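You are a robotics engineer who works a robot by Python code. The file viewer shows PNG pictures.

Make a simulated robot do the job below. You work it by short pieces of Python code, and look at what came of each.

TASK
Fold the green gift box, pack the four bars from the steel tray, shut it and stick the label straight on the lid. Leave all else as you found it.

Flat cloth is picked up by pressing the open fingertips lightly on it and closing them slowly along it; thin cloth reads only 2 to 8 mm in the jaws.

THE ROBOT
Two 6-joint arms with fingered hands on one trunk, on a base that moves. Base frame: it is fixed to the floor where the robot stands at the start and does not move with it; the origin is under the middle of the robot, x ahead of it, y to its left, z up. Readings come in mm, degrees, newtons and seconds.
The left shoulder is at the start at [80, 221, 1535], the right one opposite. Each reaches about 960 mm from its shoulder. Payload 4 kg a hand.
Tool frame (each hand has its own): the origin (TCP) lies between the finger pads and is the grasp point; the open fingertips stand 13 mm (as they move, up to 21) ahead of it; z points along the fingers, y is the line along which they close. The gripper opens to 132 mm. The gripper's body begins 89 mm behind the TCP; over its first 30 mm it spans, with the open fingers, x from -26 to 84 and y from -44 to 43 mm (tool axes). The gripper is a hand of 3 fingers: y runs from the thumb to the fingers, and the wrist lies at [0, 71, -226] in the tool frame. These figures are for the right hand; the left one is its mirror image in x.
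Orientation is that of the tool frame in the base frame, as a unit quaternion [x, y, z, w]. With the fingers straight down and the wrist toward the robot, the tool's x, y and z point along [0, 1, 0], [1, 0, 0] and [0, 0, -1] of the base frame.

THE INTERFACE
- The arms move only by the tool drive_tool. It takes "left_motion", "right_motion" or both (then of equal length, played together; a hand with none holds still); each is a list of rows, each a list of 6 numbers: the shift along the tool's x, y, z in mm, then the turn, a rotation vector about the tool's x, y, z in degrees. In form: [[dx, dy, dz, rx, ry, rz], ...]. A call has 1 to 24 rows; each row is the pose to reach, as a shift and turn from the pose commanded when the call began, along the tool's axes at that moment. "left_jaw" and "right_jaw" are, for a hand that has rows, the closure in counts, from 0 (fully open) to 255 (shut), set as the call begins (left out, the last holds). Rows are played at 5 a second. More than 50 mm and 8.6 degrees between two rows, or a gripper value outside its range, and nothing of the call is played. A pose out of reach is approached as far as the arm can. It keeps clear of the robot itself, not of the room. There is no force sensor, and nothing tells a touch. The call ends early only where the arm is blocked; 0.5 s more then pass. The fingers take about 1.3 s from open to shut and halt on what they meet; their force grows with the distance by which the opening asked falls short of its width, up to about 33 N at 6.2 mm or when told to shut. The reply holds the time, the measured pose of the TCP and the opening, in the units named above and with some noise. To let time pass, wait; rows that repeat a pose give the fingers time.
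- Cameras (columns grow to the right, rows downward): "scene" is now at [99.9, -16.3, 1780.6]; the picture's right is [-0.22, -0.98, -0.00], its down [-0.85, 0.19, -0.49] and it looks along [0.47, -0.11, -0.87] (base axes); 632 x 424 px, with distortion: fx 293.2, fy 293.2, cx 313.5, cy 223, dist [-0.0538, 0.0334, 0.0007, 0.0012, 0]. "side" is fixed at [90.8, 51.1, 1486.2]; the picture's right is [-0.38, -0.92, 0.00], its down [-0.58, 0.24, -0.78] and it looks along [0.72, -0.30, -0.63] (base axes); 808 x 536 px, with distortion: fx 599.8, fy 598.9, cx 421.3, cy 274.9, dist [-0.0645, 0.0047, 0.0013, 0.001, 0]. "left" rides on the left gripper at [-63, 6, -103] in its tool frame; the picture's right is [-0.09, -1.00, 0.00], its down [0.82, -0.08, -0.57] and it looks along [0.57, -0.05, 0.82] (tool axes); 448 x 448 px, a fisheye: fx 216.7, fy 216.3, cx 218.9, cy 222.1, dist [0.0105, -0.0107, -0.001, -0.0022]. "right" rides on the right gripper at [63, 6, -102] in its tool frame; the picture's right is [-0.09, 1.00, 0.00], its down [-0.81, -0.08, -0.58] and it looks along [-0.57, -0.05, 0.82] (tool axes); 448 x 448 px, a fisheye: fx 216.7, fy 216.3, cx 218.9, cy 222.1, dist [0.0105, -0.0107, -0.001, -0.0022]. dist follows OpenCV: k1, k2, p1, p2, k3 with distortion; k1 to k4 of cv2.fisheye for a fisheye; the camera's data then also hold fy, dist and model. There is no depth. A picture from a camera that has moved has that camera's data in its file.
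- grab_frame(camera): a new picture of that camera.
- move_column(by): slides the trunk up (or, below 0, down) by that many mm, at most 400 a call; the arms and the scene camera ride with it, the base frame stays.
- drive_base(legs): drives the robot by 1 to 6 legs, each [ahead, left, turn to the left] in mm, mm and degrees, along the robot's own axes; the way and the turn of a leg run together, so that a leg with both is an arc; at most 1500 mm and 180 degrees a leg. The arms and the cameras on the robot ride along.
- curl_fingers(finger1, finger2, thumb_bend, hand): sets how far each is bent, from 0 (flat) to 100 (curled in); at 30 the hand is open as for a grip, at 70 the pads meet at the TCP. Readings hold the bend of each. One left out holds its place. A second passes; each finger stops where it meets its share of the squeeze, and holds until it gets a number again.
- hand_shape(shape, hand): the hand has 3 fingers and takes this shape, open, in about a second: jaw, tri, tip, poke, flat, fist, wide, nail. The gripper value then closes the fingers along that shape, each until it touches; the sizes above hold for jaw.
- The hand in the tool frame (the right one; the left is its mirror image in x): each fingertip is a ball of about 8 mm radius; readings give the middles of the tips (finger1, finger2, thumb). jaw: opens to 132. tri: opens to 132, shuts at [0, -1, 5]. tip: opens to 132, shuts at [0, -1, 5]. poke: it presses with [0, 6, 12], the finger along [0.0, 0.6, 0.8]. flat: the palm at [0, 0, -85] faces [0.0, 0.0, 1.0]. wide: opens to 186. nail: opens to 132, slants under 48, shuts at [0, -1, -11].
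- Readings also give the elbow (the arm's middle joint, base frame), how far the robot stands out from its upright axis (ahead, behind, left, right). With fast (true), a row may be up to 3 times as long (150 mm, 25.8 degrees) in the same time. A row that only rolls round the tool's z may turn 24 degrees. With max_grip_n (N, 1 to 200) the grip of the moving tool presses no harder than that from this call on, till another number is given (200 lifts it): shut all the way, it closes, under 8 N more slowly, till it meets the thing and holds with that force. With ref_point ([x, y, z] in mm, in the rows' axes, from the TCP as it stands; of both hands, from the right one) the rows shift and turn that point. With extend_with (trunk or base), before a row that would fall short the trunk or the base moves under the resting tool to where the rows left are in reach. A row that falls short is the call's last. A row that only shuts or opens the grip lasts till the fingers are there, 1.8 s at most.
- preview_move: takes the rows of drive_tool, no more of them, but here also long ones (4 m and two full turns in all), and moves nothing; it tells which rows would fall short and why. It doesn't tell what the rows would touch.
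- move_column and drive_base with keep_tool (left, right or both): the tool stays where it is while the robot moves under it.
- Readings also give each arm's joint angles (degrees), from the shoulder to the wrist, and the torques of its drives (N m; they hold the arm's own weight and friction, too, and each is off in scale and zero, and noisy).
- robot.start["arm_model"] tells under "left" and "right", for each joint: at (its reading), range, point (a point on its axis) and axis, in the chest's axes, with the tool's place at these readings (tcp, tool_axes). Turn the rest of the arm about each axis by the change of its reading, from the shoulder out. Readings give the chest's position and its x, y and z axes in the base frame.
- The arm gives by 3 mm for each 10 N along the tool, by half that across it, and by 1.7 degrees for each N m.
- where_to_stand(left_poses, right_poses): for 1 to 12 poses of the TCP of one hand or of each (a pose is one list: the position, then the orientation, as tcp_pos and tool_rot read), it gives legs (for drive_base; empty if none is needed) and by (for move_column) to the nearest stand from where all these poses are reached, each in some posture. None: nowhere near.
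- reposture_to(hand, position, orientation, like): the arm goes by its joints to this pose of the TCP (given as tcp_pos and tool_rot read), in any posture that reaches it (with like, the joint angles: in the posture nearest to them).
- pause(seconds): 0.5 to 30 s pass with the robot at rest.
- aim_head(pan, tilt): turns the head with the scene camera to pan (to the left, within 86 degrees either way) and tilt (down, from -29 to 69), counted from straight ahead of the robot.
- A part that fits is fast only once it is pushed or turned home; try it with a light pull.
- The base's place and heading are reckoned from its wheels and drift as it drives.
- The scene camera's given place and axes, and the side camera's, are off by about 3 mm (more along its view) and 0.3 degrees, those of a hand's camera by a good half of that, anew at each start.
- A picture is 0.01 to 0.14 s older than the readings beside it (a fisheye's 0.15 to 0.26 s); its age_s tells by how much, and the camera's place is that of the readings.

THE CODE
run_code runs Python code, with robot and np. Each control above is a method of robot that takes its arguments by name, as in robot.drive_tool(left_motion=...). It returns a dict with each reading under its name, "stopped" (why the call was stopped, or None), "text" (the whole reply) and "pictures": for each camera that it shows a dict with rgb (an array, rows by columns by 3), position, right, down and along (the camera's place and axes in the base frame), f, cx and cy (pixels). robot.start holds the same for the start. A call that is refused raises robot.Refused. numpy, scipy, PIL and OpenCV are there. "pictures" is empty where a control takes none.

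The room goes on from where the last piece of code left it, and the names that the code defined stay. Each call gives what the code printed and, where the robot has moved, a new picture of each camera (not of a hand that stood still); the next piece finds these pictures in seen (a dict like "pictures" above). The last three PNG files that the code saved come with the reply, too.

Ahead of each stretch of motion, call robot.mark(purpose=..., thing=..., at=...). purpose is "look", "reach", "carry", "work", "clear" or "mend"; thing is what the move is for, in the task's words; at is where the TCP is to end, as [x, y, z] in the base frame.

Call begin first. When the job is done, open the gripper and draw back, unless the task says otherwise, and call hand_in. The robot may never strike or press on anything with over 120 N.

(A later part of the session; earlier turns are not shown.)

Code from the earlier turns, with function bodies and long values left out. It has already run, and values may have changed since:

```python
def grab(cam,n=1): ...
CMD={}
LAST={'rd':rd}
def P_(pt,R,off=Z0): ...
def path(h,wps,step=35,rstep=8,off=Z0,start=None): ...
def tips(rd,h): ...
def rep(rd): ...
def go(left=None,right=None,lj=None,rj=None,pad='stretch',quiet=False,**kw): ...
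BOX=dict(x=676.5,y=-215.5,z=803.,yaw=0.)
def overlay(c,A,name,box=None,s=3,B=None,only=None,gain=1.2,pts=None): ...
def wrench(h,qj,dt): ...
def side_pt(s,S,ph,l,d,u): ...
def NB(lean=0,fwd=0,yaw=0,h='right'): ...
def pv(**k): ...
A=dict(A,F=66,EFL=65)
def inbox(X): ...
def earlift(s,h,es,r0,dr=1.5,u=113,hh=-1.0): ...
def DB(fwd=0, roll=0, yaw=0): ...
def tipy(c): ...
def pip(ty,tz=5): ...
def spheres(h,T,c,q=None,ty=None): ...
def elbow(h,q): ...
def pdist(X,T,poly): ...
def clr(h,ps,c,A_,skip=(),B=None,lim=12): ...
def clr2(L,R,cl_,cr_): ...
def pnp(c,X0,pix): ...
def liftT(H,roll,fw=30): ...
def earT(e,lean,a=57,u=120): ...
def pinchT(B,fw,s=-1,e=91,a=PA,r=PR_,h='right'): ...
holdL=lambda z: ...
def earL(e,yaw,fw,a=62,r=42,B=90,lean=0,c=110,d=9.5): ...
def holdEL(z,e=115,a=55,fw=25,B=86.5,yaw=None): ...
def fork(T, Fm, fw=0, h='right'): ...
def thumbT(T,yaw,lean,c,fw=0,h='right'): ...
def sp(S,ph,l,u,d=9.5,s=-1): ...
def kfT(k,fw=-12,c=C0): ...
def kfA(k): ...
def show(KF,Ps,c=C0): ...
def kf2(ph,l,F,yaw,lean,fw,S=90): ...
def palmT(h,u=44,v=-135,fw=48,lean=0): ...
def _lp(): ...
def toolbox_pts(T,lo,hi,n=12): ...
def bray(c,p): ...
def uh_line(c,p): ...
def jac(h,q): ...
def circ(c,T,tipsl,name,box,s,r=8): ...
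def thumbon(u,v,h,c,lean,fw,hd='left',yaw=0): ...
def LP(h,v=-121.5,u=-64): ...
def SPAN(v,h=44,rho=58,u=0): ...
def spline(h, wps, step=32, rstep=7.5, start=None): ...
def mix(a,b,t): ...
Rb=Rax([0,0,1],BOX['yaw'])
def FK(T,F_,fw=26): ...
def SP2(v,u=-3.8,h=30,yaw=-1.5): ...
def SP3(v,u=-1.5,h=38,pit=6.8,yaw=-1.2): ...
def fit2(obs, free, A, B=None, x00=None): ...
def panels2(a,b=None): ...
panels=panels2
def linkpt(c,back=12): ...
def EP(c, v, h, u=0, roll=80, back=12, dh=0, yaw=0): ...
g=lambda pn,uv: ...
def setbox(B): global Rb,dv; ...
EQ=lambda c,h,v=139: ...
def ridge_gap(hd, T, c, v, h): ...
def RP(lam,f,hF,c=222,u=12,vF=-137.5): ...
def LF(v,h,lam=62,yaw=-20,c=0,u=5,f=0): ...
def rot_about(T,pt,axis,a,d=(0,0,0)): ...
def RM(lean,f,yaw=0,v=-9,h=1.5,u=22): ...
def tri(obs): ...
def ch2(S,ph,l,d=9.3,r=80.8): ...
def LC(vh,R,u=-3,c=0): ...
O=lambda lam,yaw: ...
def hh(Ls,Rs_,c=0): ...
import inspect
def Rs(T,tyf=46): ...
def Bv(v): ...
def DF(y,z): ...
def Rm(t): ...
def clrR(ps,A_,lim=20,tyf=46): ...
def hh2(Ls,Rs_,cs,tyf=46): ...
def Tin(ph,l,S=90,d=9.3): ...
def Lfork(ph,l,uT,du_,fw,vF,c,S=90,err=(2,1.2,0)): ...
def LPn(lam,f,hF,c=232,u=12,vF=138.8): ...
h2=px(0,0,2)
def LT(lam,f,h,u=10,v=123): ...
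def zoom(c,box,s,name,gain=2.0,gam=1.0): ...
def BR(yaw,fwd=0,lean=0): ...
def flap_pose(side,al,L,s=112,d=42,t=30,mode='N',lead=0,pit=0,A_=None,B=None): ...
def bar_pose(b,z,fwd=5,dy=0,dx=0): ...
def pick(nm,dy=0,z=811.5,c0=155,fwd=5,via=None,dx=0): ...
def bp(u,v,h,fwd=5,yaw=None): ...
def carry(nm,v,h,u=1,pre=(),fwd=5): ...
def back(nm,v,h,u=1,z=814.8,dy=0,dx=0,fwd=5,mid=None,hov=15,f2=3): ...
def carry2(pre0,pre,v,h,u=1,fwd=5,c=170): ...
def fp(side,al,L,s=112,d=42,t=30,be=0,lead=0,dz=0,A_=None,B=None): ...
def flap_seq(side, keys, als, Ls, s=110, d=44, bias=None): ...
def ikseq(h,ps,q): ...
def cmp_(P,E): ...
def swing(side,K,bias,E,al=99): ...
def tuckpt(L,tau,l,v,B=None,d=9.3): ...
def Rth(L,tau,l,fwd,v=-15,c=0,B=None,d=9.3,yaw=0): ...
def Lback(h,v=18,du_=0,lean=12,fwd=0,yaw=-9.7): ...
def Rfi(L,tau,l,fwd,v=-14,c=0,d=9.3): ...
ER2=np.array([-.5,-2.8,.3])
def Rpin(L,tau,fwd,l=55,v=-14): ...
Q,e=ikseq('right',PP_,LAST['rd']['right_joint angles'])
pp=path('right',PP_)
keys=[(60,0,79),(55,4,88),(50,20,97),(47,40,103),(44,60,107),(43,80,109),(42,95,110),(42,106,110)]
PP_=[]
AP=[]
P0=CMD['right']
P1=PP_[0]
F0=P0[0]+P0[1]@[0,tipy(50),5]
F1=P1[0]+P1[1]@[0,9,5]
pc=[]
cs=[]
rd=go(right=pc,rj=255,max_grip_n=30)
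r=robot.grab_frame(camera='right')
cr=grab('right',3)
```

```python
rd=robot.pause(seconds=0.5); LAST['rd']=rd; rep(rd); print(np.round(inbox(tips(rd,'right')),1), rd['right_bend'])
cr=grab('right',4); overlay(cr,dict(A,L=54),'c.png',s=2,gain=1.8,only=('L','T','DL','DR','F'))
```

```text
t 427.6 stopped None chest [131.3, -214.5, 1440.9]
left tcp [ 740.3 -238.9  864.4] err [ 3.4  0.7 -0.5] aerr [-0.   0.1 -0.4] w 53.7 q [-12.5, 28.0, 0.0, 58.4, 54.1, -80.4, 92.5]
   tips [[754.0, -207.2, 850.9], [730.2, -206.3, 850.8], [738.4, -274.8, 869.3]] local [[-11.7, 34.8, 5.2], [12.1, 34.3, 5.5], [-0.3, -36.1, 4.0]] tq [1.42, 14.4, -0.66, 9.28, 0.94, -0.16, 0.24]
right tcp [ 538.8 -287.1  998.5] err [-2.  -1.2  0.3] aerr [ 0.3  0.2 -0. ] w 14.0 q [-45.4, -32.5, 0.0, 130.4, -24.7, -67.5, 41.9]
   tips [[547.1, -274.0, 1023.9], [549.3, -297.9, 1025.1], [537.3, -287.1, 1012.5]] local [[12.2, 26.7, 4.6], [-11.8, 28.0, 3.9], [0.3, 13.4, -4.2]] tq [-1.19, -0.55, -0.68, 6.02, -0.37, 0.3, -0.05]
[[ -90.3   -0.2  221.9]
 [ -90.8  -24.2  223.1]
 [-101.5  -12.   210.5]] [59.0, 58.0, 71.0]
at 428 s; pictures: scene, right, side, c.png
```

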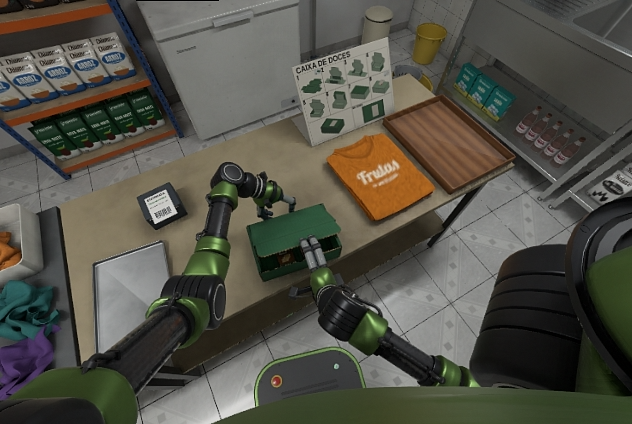

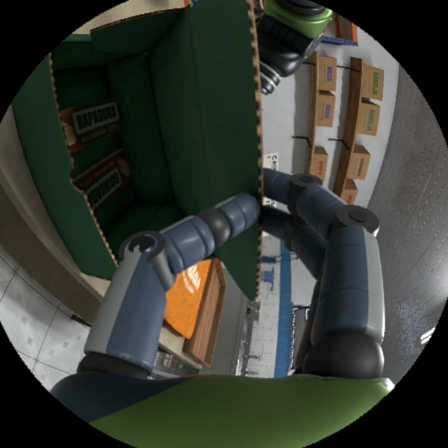

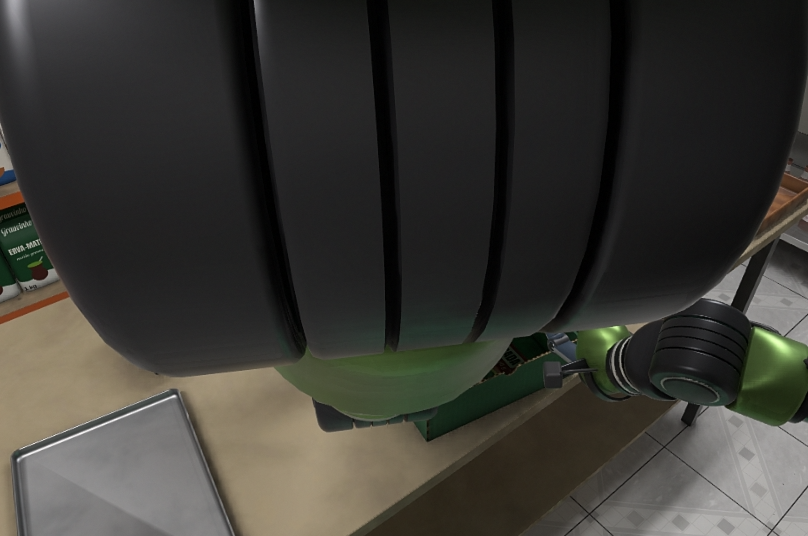

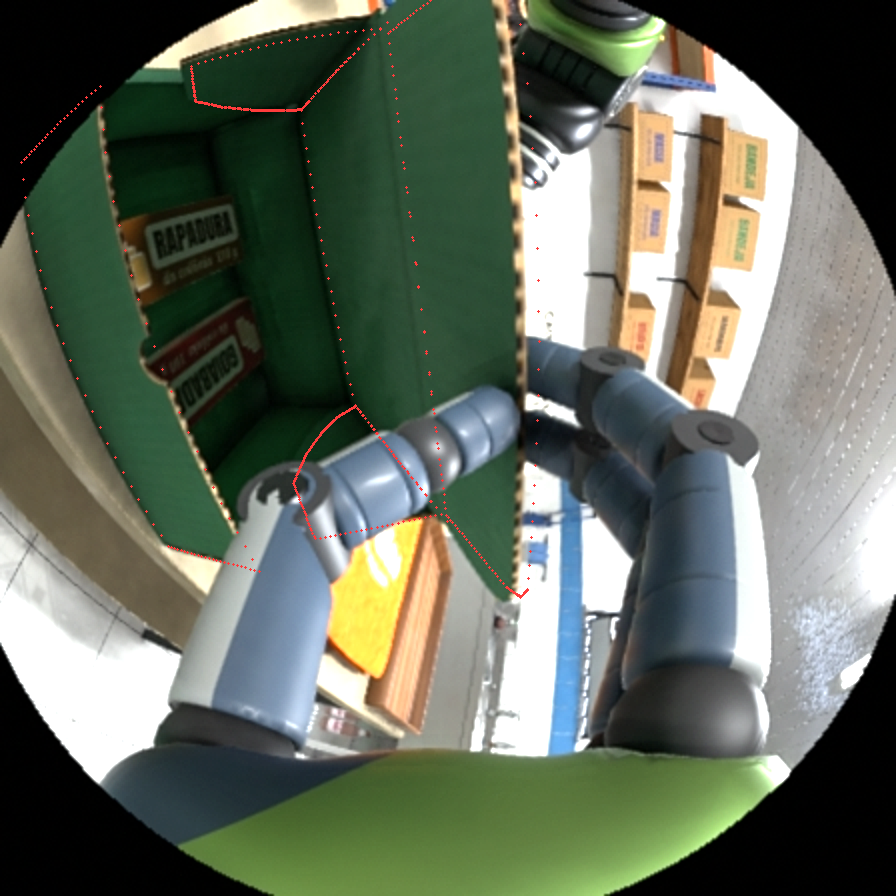

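```python
P1=Rpin(48.5,0,81,l=55)[0]
pc=path('right',[P1],step=11); print(len(pc))
robot.mark(purpose='mend',thing='tuck flap of the lid: grip it further in',at=[float(x) for x in P1[0]])
rd=go(right=pc,rj=200,max_grip_n=30)
print(np.round(inbox(tips(rd,'right')),1))
A.update(L=48.5,T=0); cr=grab('right',2); overlay(cr,A,'c.png',s=2,gain=1.8,only=('L','T','DL','DR','F'))
```

```text
4
t 429.0 stopped None chest [131.5, -214.4, 1440.8]
left tcp [ 740.2 -238.8  864.4] err [ 3.3  0.8 -0.5] aerr [-0.   0.1 -0.4] w 53.7 q [-12.5, 28.0, 0.0, 58.5, 54.1, -80.4, 92.6]
   tips [[753.9, -207.1, 850.9], [730.1, -206.2, 850.8], [738.3, -274.7, 869.3]] local [[-11.7, 34.8, 5.2], [12.1, 34.3, 5.5], [-0.3, -36.1, 4.0]] tq [1.36, 14.35, -0.56, 9.31, 0.95, -0.16, 0.24]
right tcp [ 565.4 -285.7 1031.3] err [-2.1 -2.9 -0.5] aerr [0.2 0.1 0.2] w 34.0 q [-40.8, -29.0, 0.0, 132.7, -22.8, -69.5, 35.4]
   tips [[573.0, -272.7, 1058.0], [576.1, -296.8, 1058.2], [566.0, -285.2, 1008.2]] local [[12.1, 27.7, 4.7], [-12.2, 28.1, 4.9], [0.3, -22.7, 4.3]] tq [-0.59, 1.79, -0.57, 6.83, -0.47, 0.53, -0.08]
[[-64.5  -1.9 256. ]
 [-64.1 -26.2 256.2]
 [-72.8 -13.5 206.2]]
at 429 s; pictures: scene, right, side, c.png
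```

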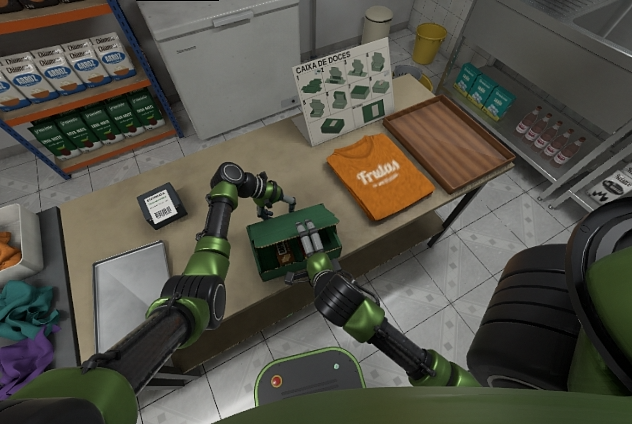

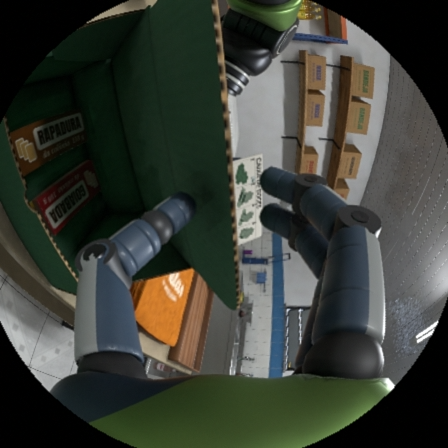

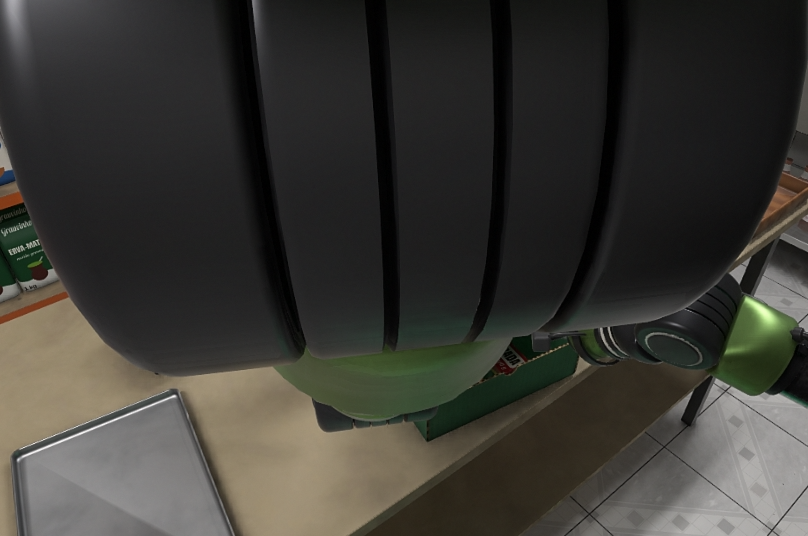

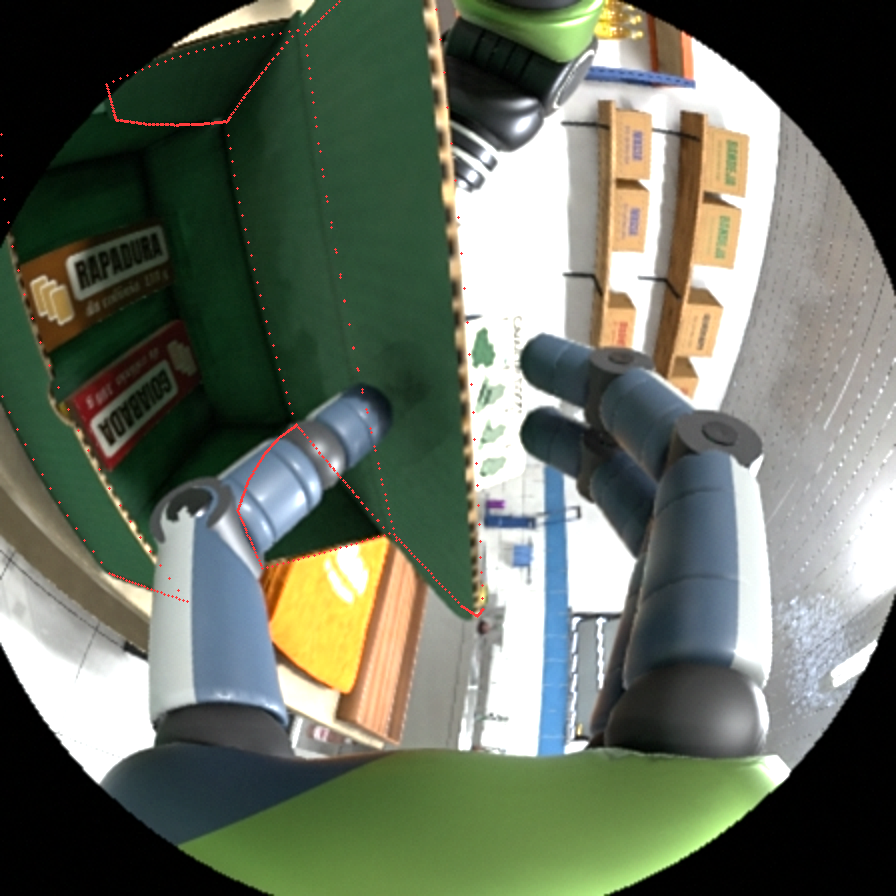

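```python
P1=Rpin(49,0,81,l=54)[0]
robot.mark(purpose='work',thing='tuck flap of the lid: fold it in',at=[float(x) for x in Rpin(42,106,110)[0][0]])
rd=go(right=[P1],rj=255,max_grip_n=30)
print(np.round(inbox(tips(rd,'right')),1))
cr=grab('right',1); overlay(cr,A,'c.png',s=2,gain=1.8,only=('L','T','DL','DR','F'))
```

```text
t 429.9 stopped None chest [131.4, -214.5, 1440.9]
left tcp [ 740.2 -238.9  864.4] err [ 3.3  0.7 -0.5] aerr [-0.   0.1 -0.4] w 53.7 q [-12.5, 28.0, 0.0, 58.4, 54.1, -80.4, 92.6]
   tips [[753.9, -207.2, 850.9], [730.1, -206.3, 850.8], [738.3, -274.8, 869.3]] local [[-11.7, 34.8, 5.2], [12.1, 34.3, 5.5], [-0.3, -36.1, 4.0]] tq [1.56, 14.52, -0.7, 9.31, 0.94, -0.15, 0.23]
right tcp [ 566.3 -286.5 1030.1] err [-0.6 -3.6  0.3] aerr [0.2 0.1 0. ] w 12.5 q [-40.7, -29.0, 0.0, 132.4, -22.8, -69.1, 35.5]
   tips [[572.5, -274.1, 1044.6], [575.2, -296.4, 1045.9], [568.7, -285.8, 1016.3]] local [[11.7, 15.5, 5.2], [-10.8, 16.8, 5.1], [0.4, -13.2, 4.6]] tq [-0.98, 1.05, -0.57, 6.35, -0.35, 0.65, -0.1]
[[-65.1  -3.1 242.6]
 [-64.9 -25.6 243.9]
 [-70.2 -14.3 214.3]]
at 430 s; pictures: scene, right, side, c.png
```

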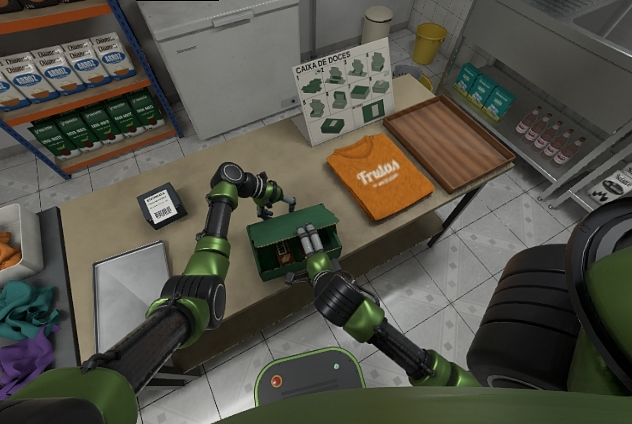

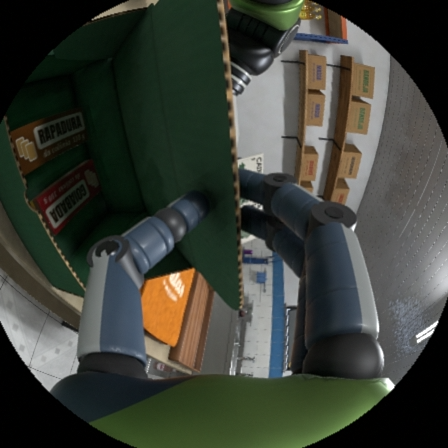

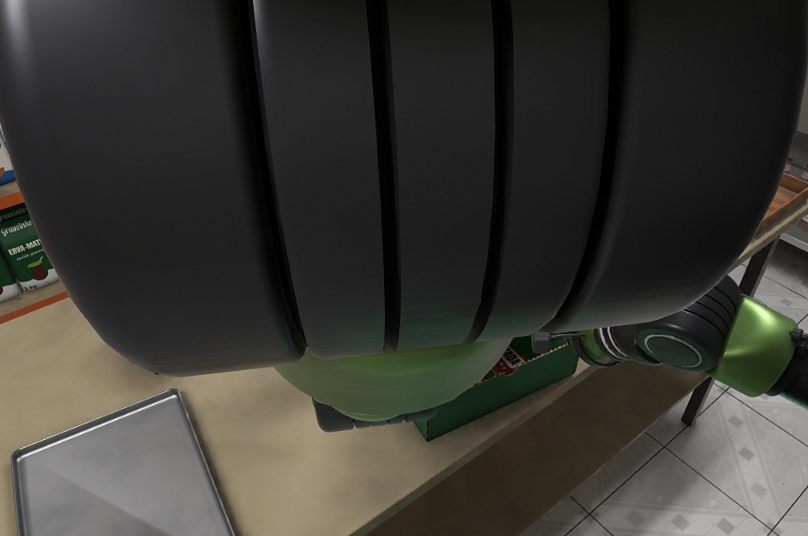

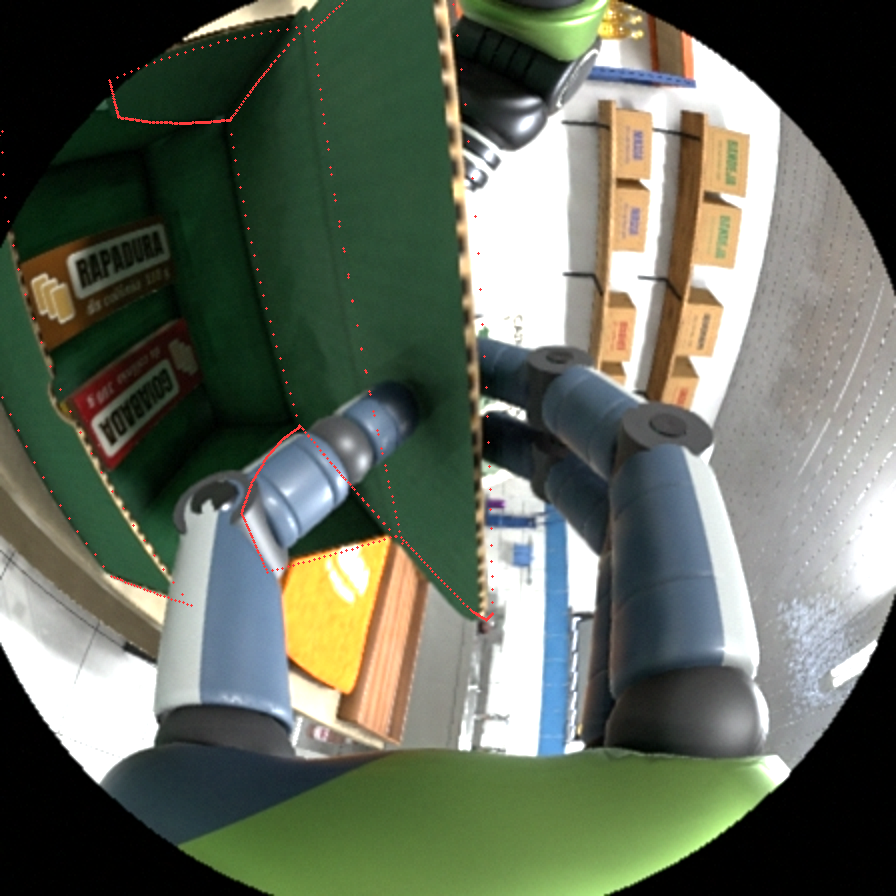

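```python
keys=[(48.5,6,86),(48,15,92),(47,27,98),(46,42,103)]
pp=path('right',[Rpin(*k,l=54)[0] for k in keys],step=12,rstep=6); print(len(pp))
rd=go(right=pp)
print(np.round(inbox(tips(rd,'right')),1))
A.update(L=46,T=42); cr=grab('right',2); sc=grab('scene',3); overlay(cr,A,'c.png',s=2,gain=1.8,only=('L','T','DL','DR','F')); overlay(sc,A,'a.png',box=(190,140,370,290),s=5)
```

```text
4
t 431.5 stopped None chest [130.5, -215.9, 1440.2]
left tcp [ 739.8 -240.5  865.5] err [ 2.9 -0.9  0.6] aerr [-0.   0.  -0.3] w 53.7 q [-12.5, 28.1, 0.0, 58.2, 54.1, -80.2, 92.5]
   tips [[753.4, -208.8, 852.0], [729.6, -207.9, 851.9], [737.9, -276.4, 870.4]] local [[-11.7, 34.8, 5.2], [12.1, 34.3, 5.5], [-0.3, -36.1, 4.0]] tq [0.23, 13.89, -0.77, 8.28, 1.18, -0.63, 0.45]
right tcp [ 555.2 -287.9 1001.4] err [-2.6 -4.   0.3] aerr [0.1 0.2 0. ] w 2.3 q [-47.7, -32.4, 0.0, 114.8, -58.0, -43.2, 71.0]
   tips [[556.7, -276.0, 1013.8], [558.5, -299.9, 1012.8], [557.9, -287.4, 997.3]] local [[11.7, 11.4, 5.5], [-12.3, 10.7, 4.4], [0.2, -4.6, 1.8]] tq [-0.92, 1.76, -0.53, 4.68, -0.26, 0.31, -0.18]
[[-81.   -3.2 211.8]
 [-81.9 -27.2 210.8]
 [-81.1 -14.7 195.3]]
at 432 s; pictures: scene, right, side, c.png, a.png
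```

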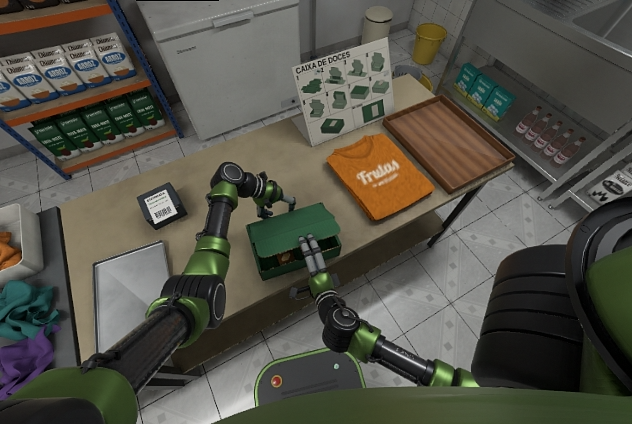

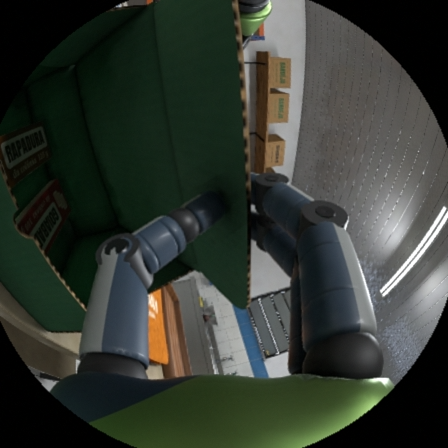

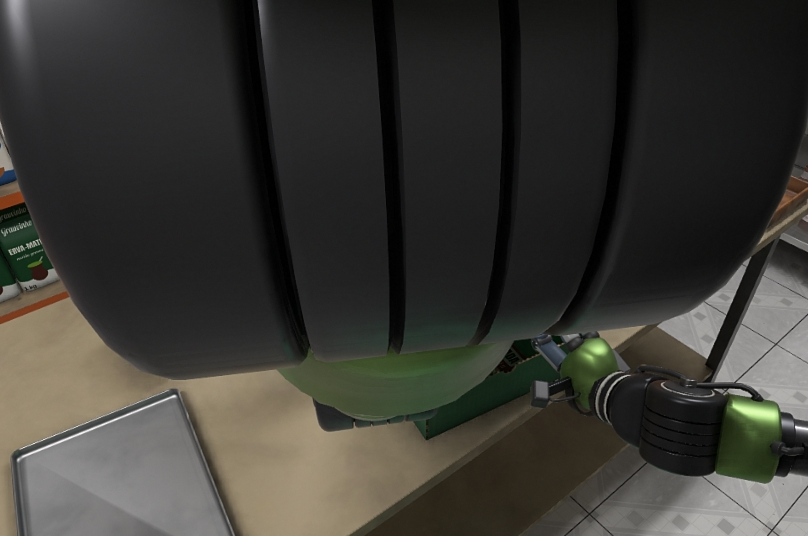

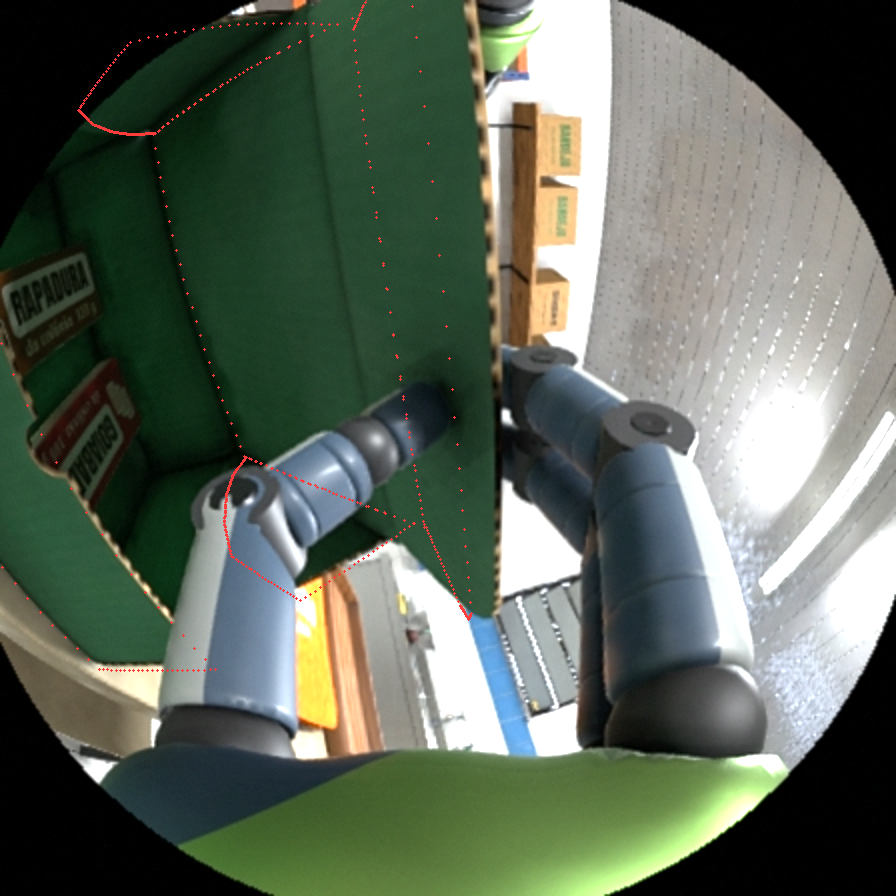

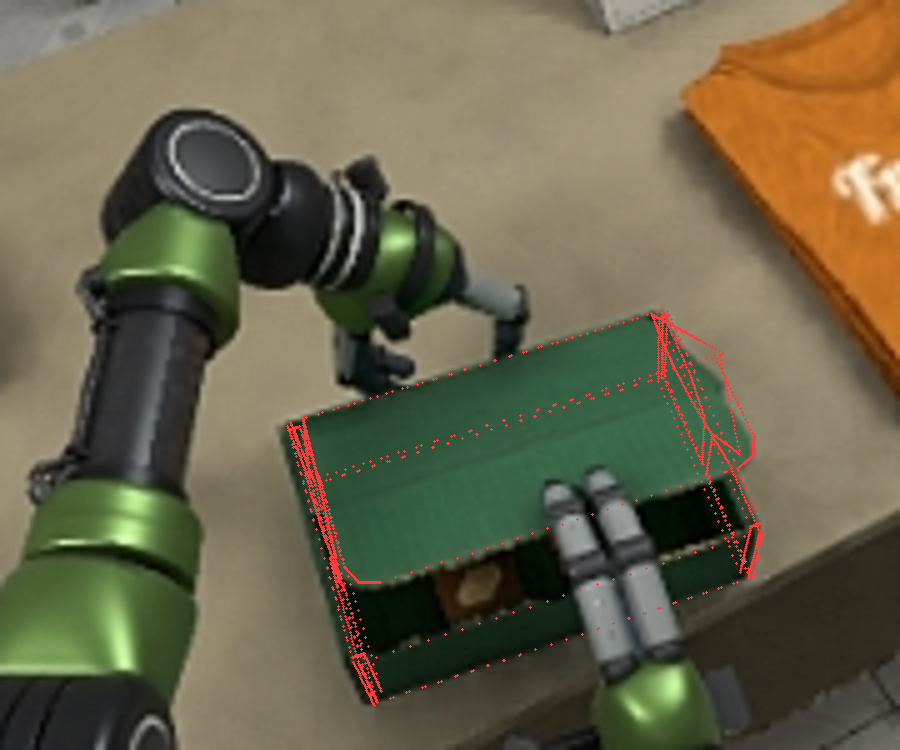

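```python
cl=grab('left',3); cr=grab('right',4)
obs=[(cr,'T',((391,-97),(391,97)),h2(472,20)),(cr,'T',((391,-97),(391,97)),h2(490,250)),(cr,'T',((391,-97),(391,97)),h2(498,520)),(cr,'T',(389,-105),h2(492,616)),
     (cr,'L',((319,-117),(319,117)),h2(312,60)),(cr,'L',((319,-117),(319,117)),h2(340,280)),(cr,'L',((319,-117),(319,117)),h2(361,390)),(cr,'L',(319,-113),h2(400,542)),
     (cr,'B',((160,-117),(160,117)),h2(153,140)),(cr,'B',((160,-117),(160,117)),h2(185,320)),(cr,'B',((160,-117),(160,117)),h2(236,450)),(cr,'base',(-81,-125),h2(95,661)),(cr,'F',((-160,-125),(-160,125)),h2(130,565))]
a2,b2=fit2(obs,['L','T','x'],A); a3,b3=fit2(obs,['L','T','x','B','pit'],A)
overlay(cr,a2,'c.png',s=2,gain=1.8,only=('L','T','DL','DR','F'),B=b2); overlay(cl,a2,'b.png',s=2,gain=1.4,B=b2)
T=panels(a2,b2)['T'][0]; print(np.round((tips(LAST['rd'],'right')-T[:3,3])@T[:3,:3]-[319,0,0],1))
```

```text
{'L': 53.4, 'T': 13.6, 'x': 639.1} rms 2.47 max 7.3
{'L': 53.7, 'T': 14.3, 'x': 636.6, 'B': 87.6, 'pit': -2.0} rms 1.97 max 5.0
[[ 55.1  -3.   -8.4]
 [ 55.5 -27.   -7.1]
 [ 47.9 -14.4   6.4]]
at 432 s; pictures: c.png, b.png
```

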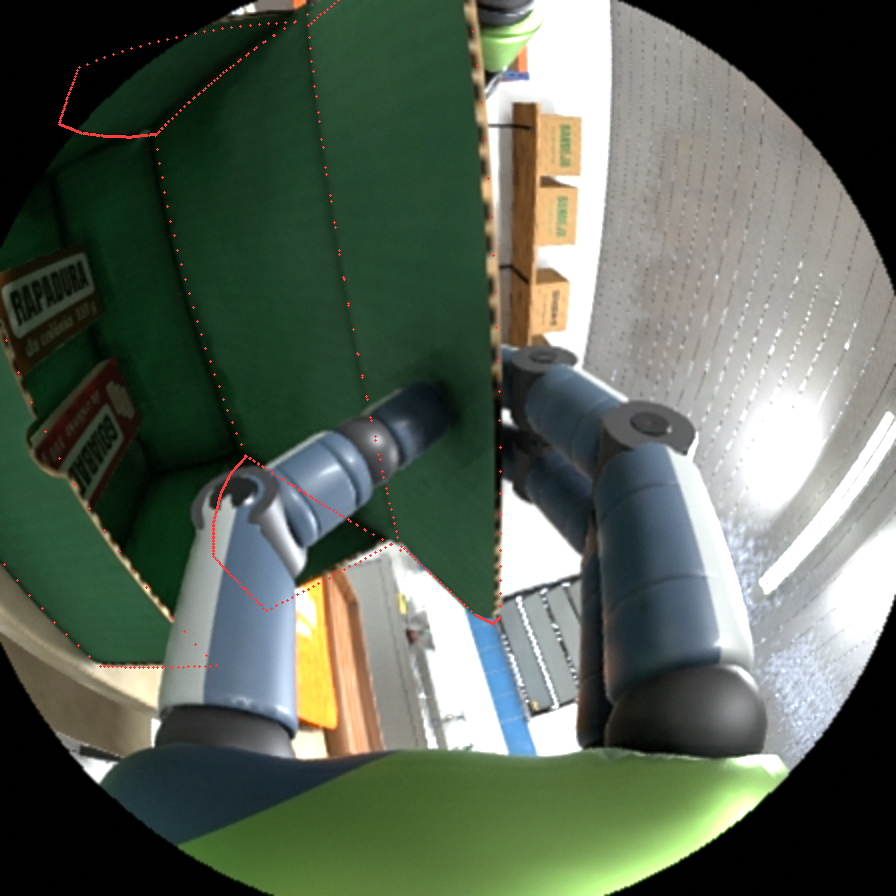

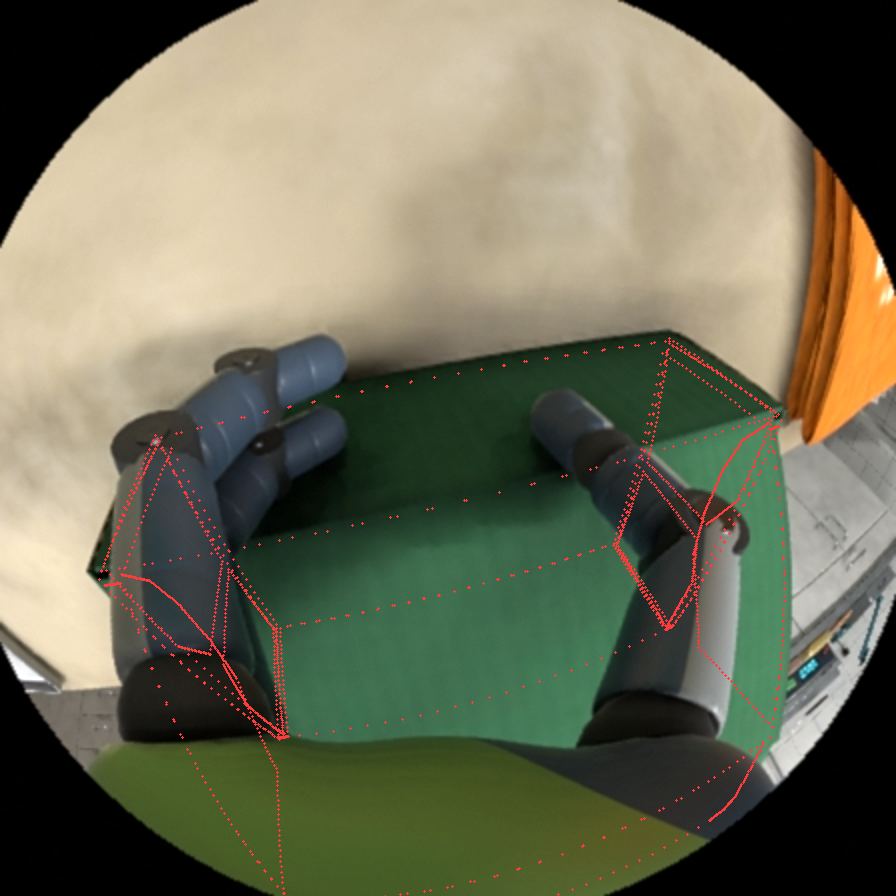

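```python
BOX.update(x=640.0,y=-263.2); setbox(BOX); du=Rb@np.array([1.,0,0])
def Rpin(L,tau,fwd,l=51.5,v=-14.5,E=np.array([-2.2,-3.6,.3])):
    X,a=tuckpt(L,tau,l,v,None,0); return cmp_(P_(X,DB(fwd,0,0),[0,3,3.5]),E),a
print(np.round(inbox(Rpin(53.4,14,103)[0][0]),1),np.round(inbox(CMD['right'][0]),1))
keys=[(50,30,104),(47,46,105),(45,62,106),(43.5,78,107),(42.5,93,108),(42,107,108)]
PP_=[Rpin(*k)[0] for k in keys]; AP=[Rpin(*k)[1] for k in keys]; clr('right',PP_,245,AP,lim=30)
pp=path('right',PP_,step=10,rstep=6); print(len(pp),ikseq('right',pp,LAST['rd']['right_joint angles'])[1])
rd=go(right=pp)
print(np.round(inbox(tips(rd,'right')),1))
A.update(L=42,T=107); cr=grab('right',3); sc=grab('scene',3); cl=grab('left',3); overlay(cr,A,'c.png',s=2,gain=1.8,only=('L','T','DL','DR','F')); overlay(sc,A,'a.png',box=(190,140,370,290),s=5); overlay(cl,A,'b.png',s=2,gain=1.4)
```

```text
[[-84.  -11.2 198.5]] [[-84.  -11.3 199.1]]
right clear {'T': (-6.3, 5, 'f10'), 'F': (10.0, 5, 'th5')}
10 5.403830651115472e-13
t 434.1 stopped None chest [130.4, -215.6, 1440.3]
left tcp [ 741.4 -238.1  865.5] err [4.5 1.5 0.6] aerr [0.1 0.  0.5] w 54.6 q [-12.4, 28.3, 0.0, 57.9, 54.0, -79.7, 92.8]
   tips [[754.6, -206.1, 852.1], [730.8, -205.6, 851.9], [740.0, -274.1, 870.3]] local [[-11.7, 34.8, 5.2], [12.1, 34.3, 5.5], [-0.3, -36.1, 4.0]] tq [-3.98, 11.46, -0.67, 6.84, 2.04, -2.36, 0.96]
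right tcp [ 595.1 -282.3  959.9] err [-2.9 -3.1  2.4] aerr [ 0.2 -1.1  0.2] w 1.3 q [-40.4, -24.6, 0.0, 98.7, -76.1, -31.9, 87.0]
   tips [[595.2, -270.3, 971.4], [597.2, -293.5, 971.0], [600.8, -281.8, 955.3]] local [[11.9, 10.4, 5.2], [-11.4, 10.2, 4.4], [-0.2, -6.2, 3.9]] tq [0.01, 2.72, -0.56, 1.09, 1.14, 0.4, -0.24]
[[-45.3  -2.  169.4]
 [-45.9 -25.3 169. ]
 [-41.1 -14.1 153.3]]
at 434 s; pictures: scene, right, side, c.png, a.png, b.png
```

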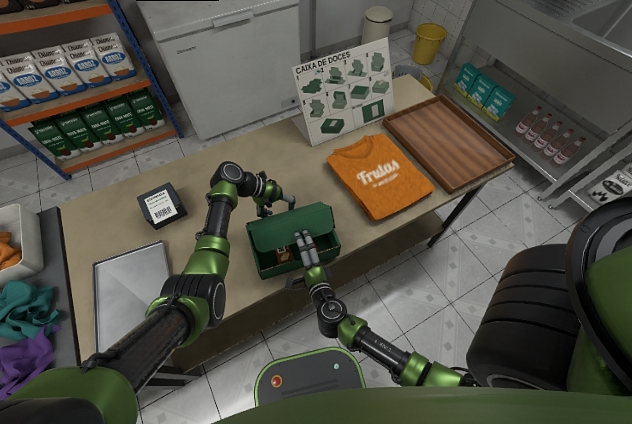

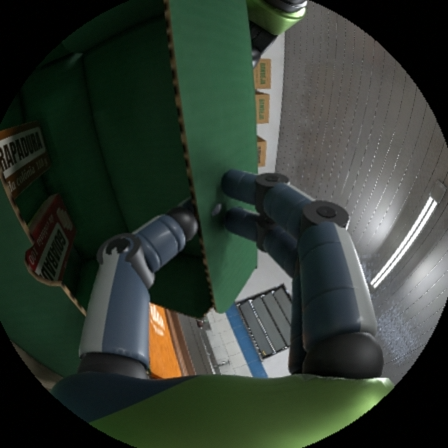

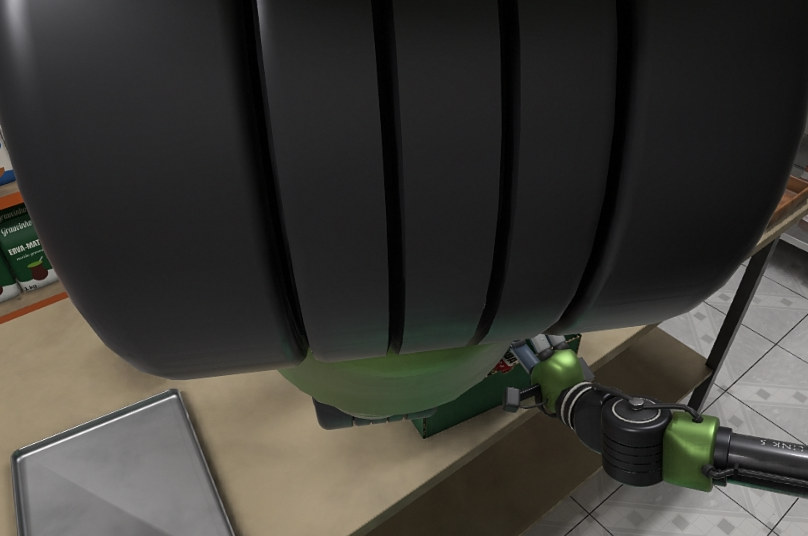

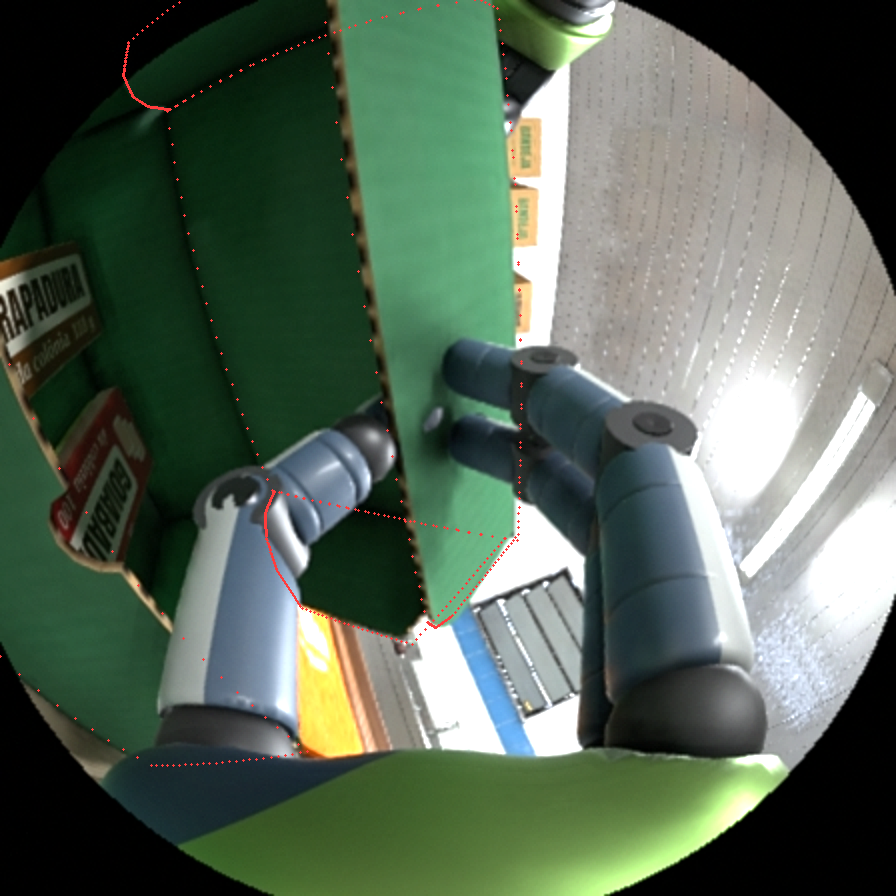

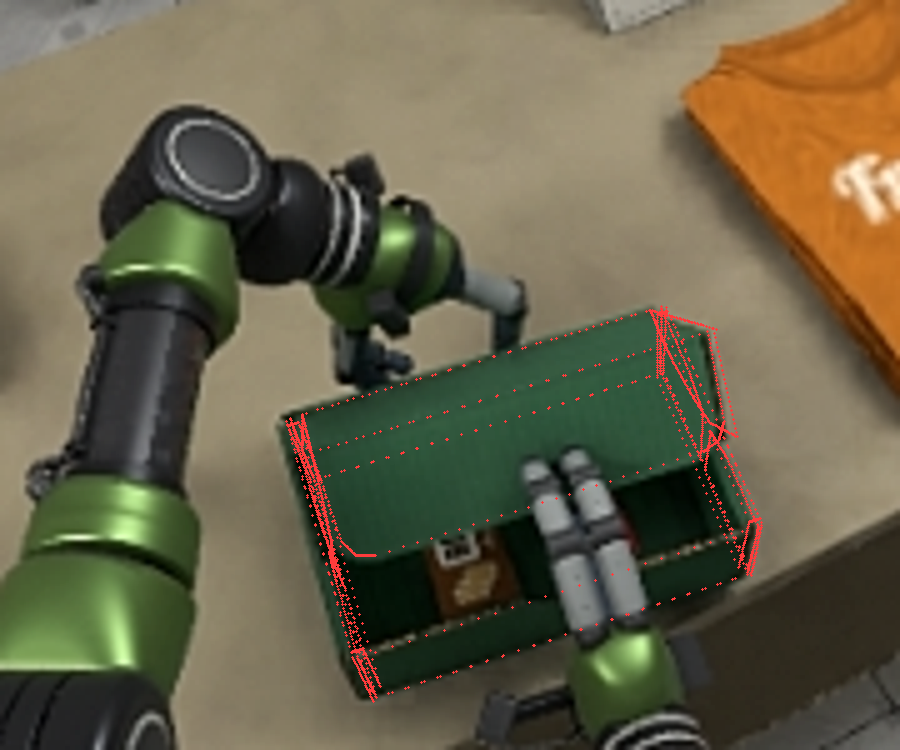

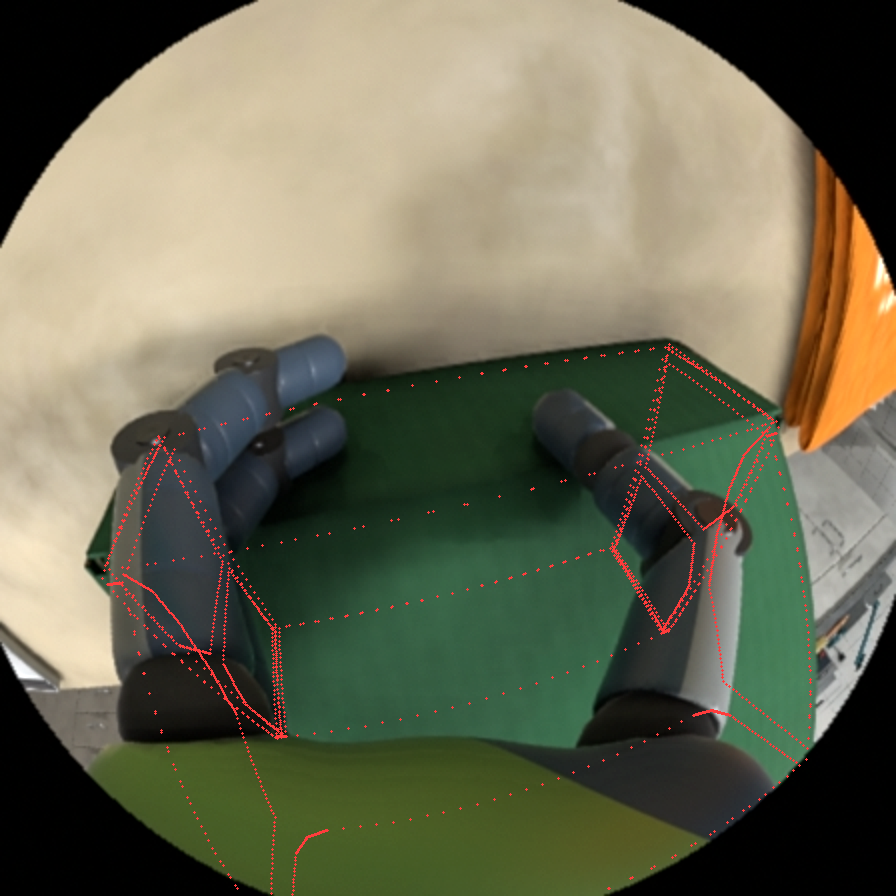

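```python
print(LAST['rd']['right_bend'])
robot.mark(purpose='work',thing='tuck flap of the lid: hold it in with the fingers, thumb out',at=[float(x) for x in CMD['right'][0]])
rd=robot.curl_fingers(thumb_bend=54,hand='right'); LAST['rd']=rd; rep(rd); print(rd['right_bend'],np.round(inbox(tips(rd,'right')),1))
cr=grab('right',3); cl=grab('left',3); overlay(cr,A,'c.png',s=2,gain=1.8,only=('L','T','DL','DR','F'))
```

```text
[69.0, 69.0, 70.0]
t 435.5 stopped None chest [131.3, -213.9, 1439.9]
left tcp [ 740.  -237.8  864.4] err [ 3.1  1.8 -0.5] aerr [-0.1 -0.   0.1] w 54.4 q [-12.5, 28.1, 0.0, 58.4, 54.1, -80.1, 92.8]
   tips [[753.5, -206.0, 850.9], [729.7, -205.3, 850.7], [737.5, -275.3, 869.1]] local [[-11.7, 34.8, 5.2], [12.1, 34.3, 5.5], [0.5, -37.6, 4.6]] tq [-1.28, 12.19, -0.8, 7.64, 1.33, -1.28, 0.54]
right tcp [ 596.3 -280.2  956.5] err [-1.7 -1.  -1. ] aerr [0.1 0.1 0.4] w 33.2 q [-40.3, -24.6, 0.0, 98.9, -73.6, -31.9, 84.6]
   tips [[596.9, -268.7, 970.1], [599.0, -292.1, 968.8], [611.4, -278.1, 926.2]] local [[11.4, 12.3, 6.0], [-12.1, 11.3, 5.0], [0.2, -33.5, 5.2]] tq [-0.04, 2.94, -0.62, 5.33, -0.1, -0.01, -0.07]
[67.0, 68.0, 58.0] [[-43.5  -0.6 168.1]
 [-44.  -24.1 166.8]
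 [-30.1 -11.6 124.2]]
at 436 s; pictures: scene, right, side, c.png
```

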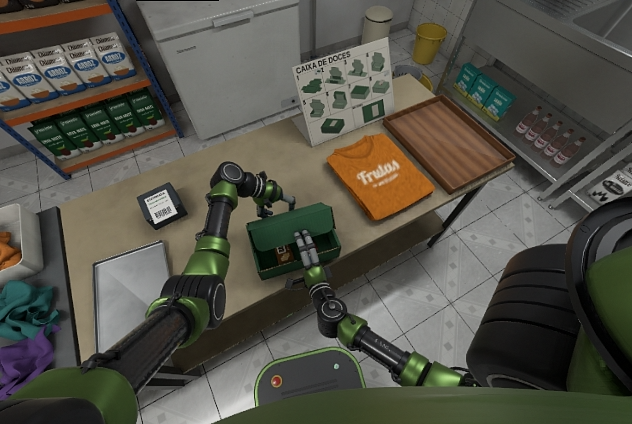

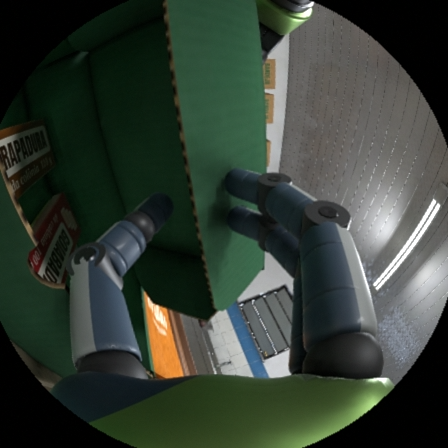

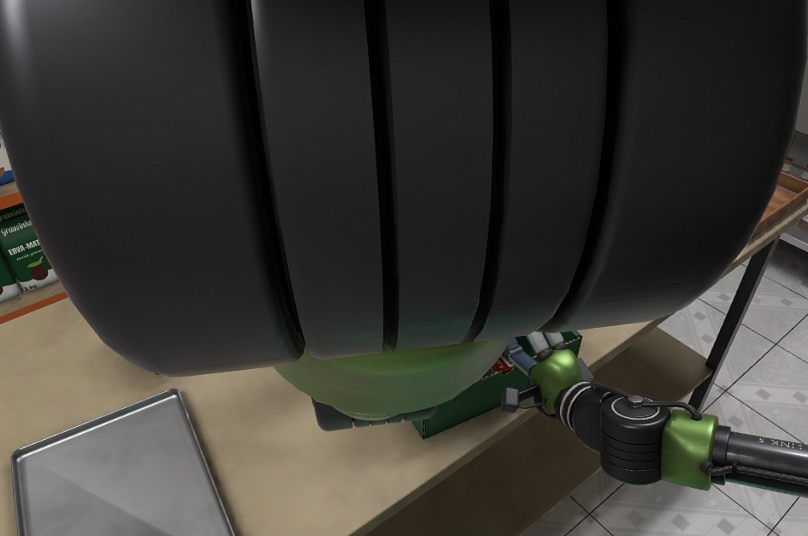

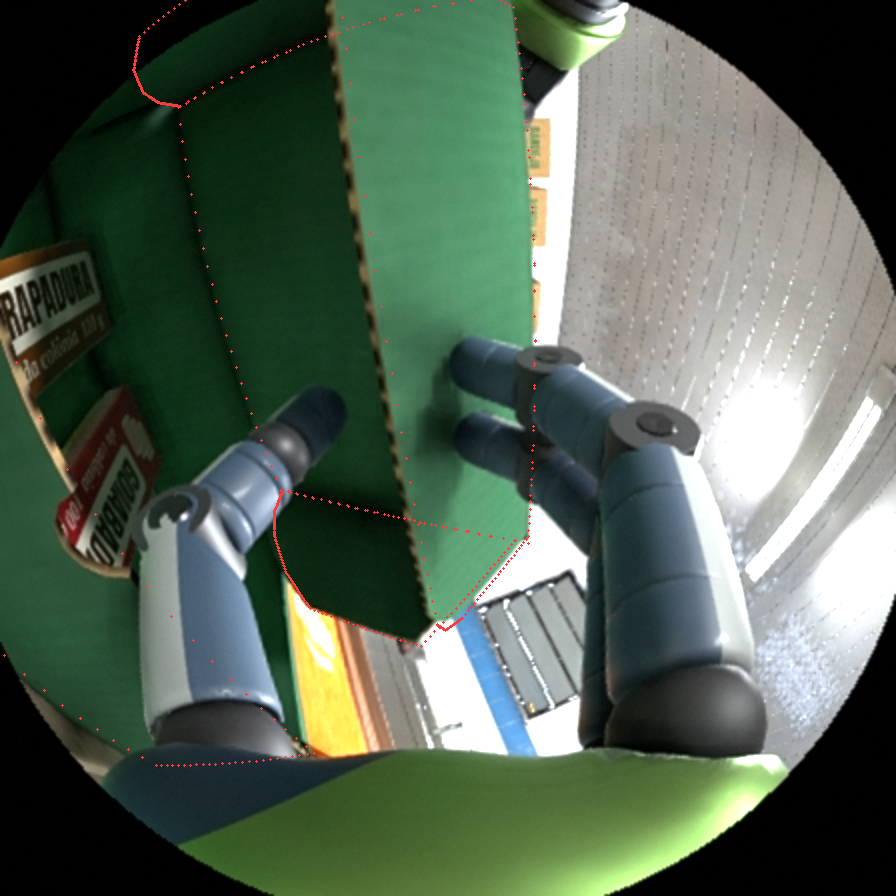

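```python
obs=[(cr,'T',((391,-97),(391,97)),h2(331,20)),(cr,'T',((391,-97),(391,97)),h2(362,250)),(cr,'T',((391,-97),(391,97)),h2(407,520)),(cr,'T',(389,-105),h2(436,620)),
     (cr,'L',((319,-117),(319,117)),h2(517,30)),(cr,'L',((319,-117),(319,117)),h2(531,280)),(cr,'L',(319,-113),h2(528,540)),(cr,'DR',(288,-186),h2(312,608)),
     (cr,'B',((160,-117),(160,117)),h2(178,140)),(cr,'B',((160,-117),(160,117)),h2(203,290)),(cr,'B',((160,-117),(160,117)),h2(243,410)),(cr,'F',((-160,-125),(-160,125)),h2(45,440))]
a2,b2=fit2(obs,['L','T','x'],A); a3,b3=fit2(obs,['L','T','x','B'],A)
T=panels(a2,b2)['T'][0]; print(np.round((tips(LAST['rd'],'right')-T[:3,3])@T[:3,:3]-[319,0,0],1))
overlay(cr,a2,'c.png',s=2,gain=1.8,only=('L','T','DL','DR','F'),B=b2); overlay(cl,a2,'b.png',s=2,gain=1.4,B=b2)
```

```text
{'L': 47.2, 'T': 95.5, 'x': 651.7} rms 10.5 max 28.4
{'L': 61.0, 'T': 92.8, 'x': 634.0, 'B': 72.6} rms 9.89 max 26.4
[[ 37.9   0.8  -6.4]
 [ 39.2 -22.7  -5.9]
 [ 62.7 -10.3  32.2]]
at 436 s; pictures: c.png, b.png
```

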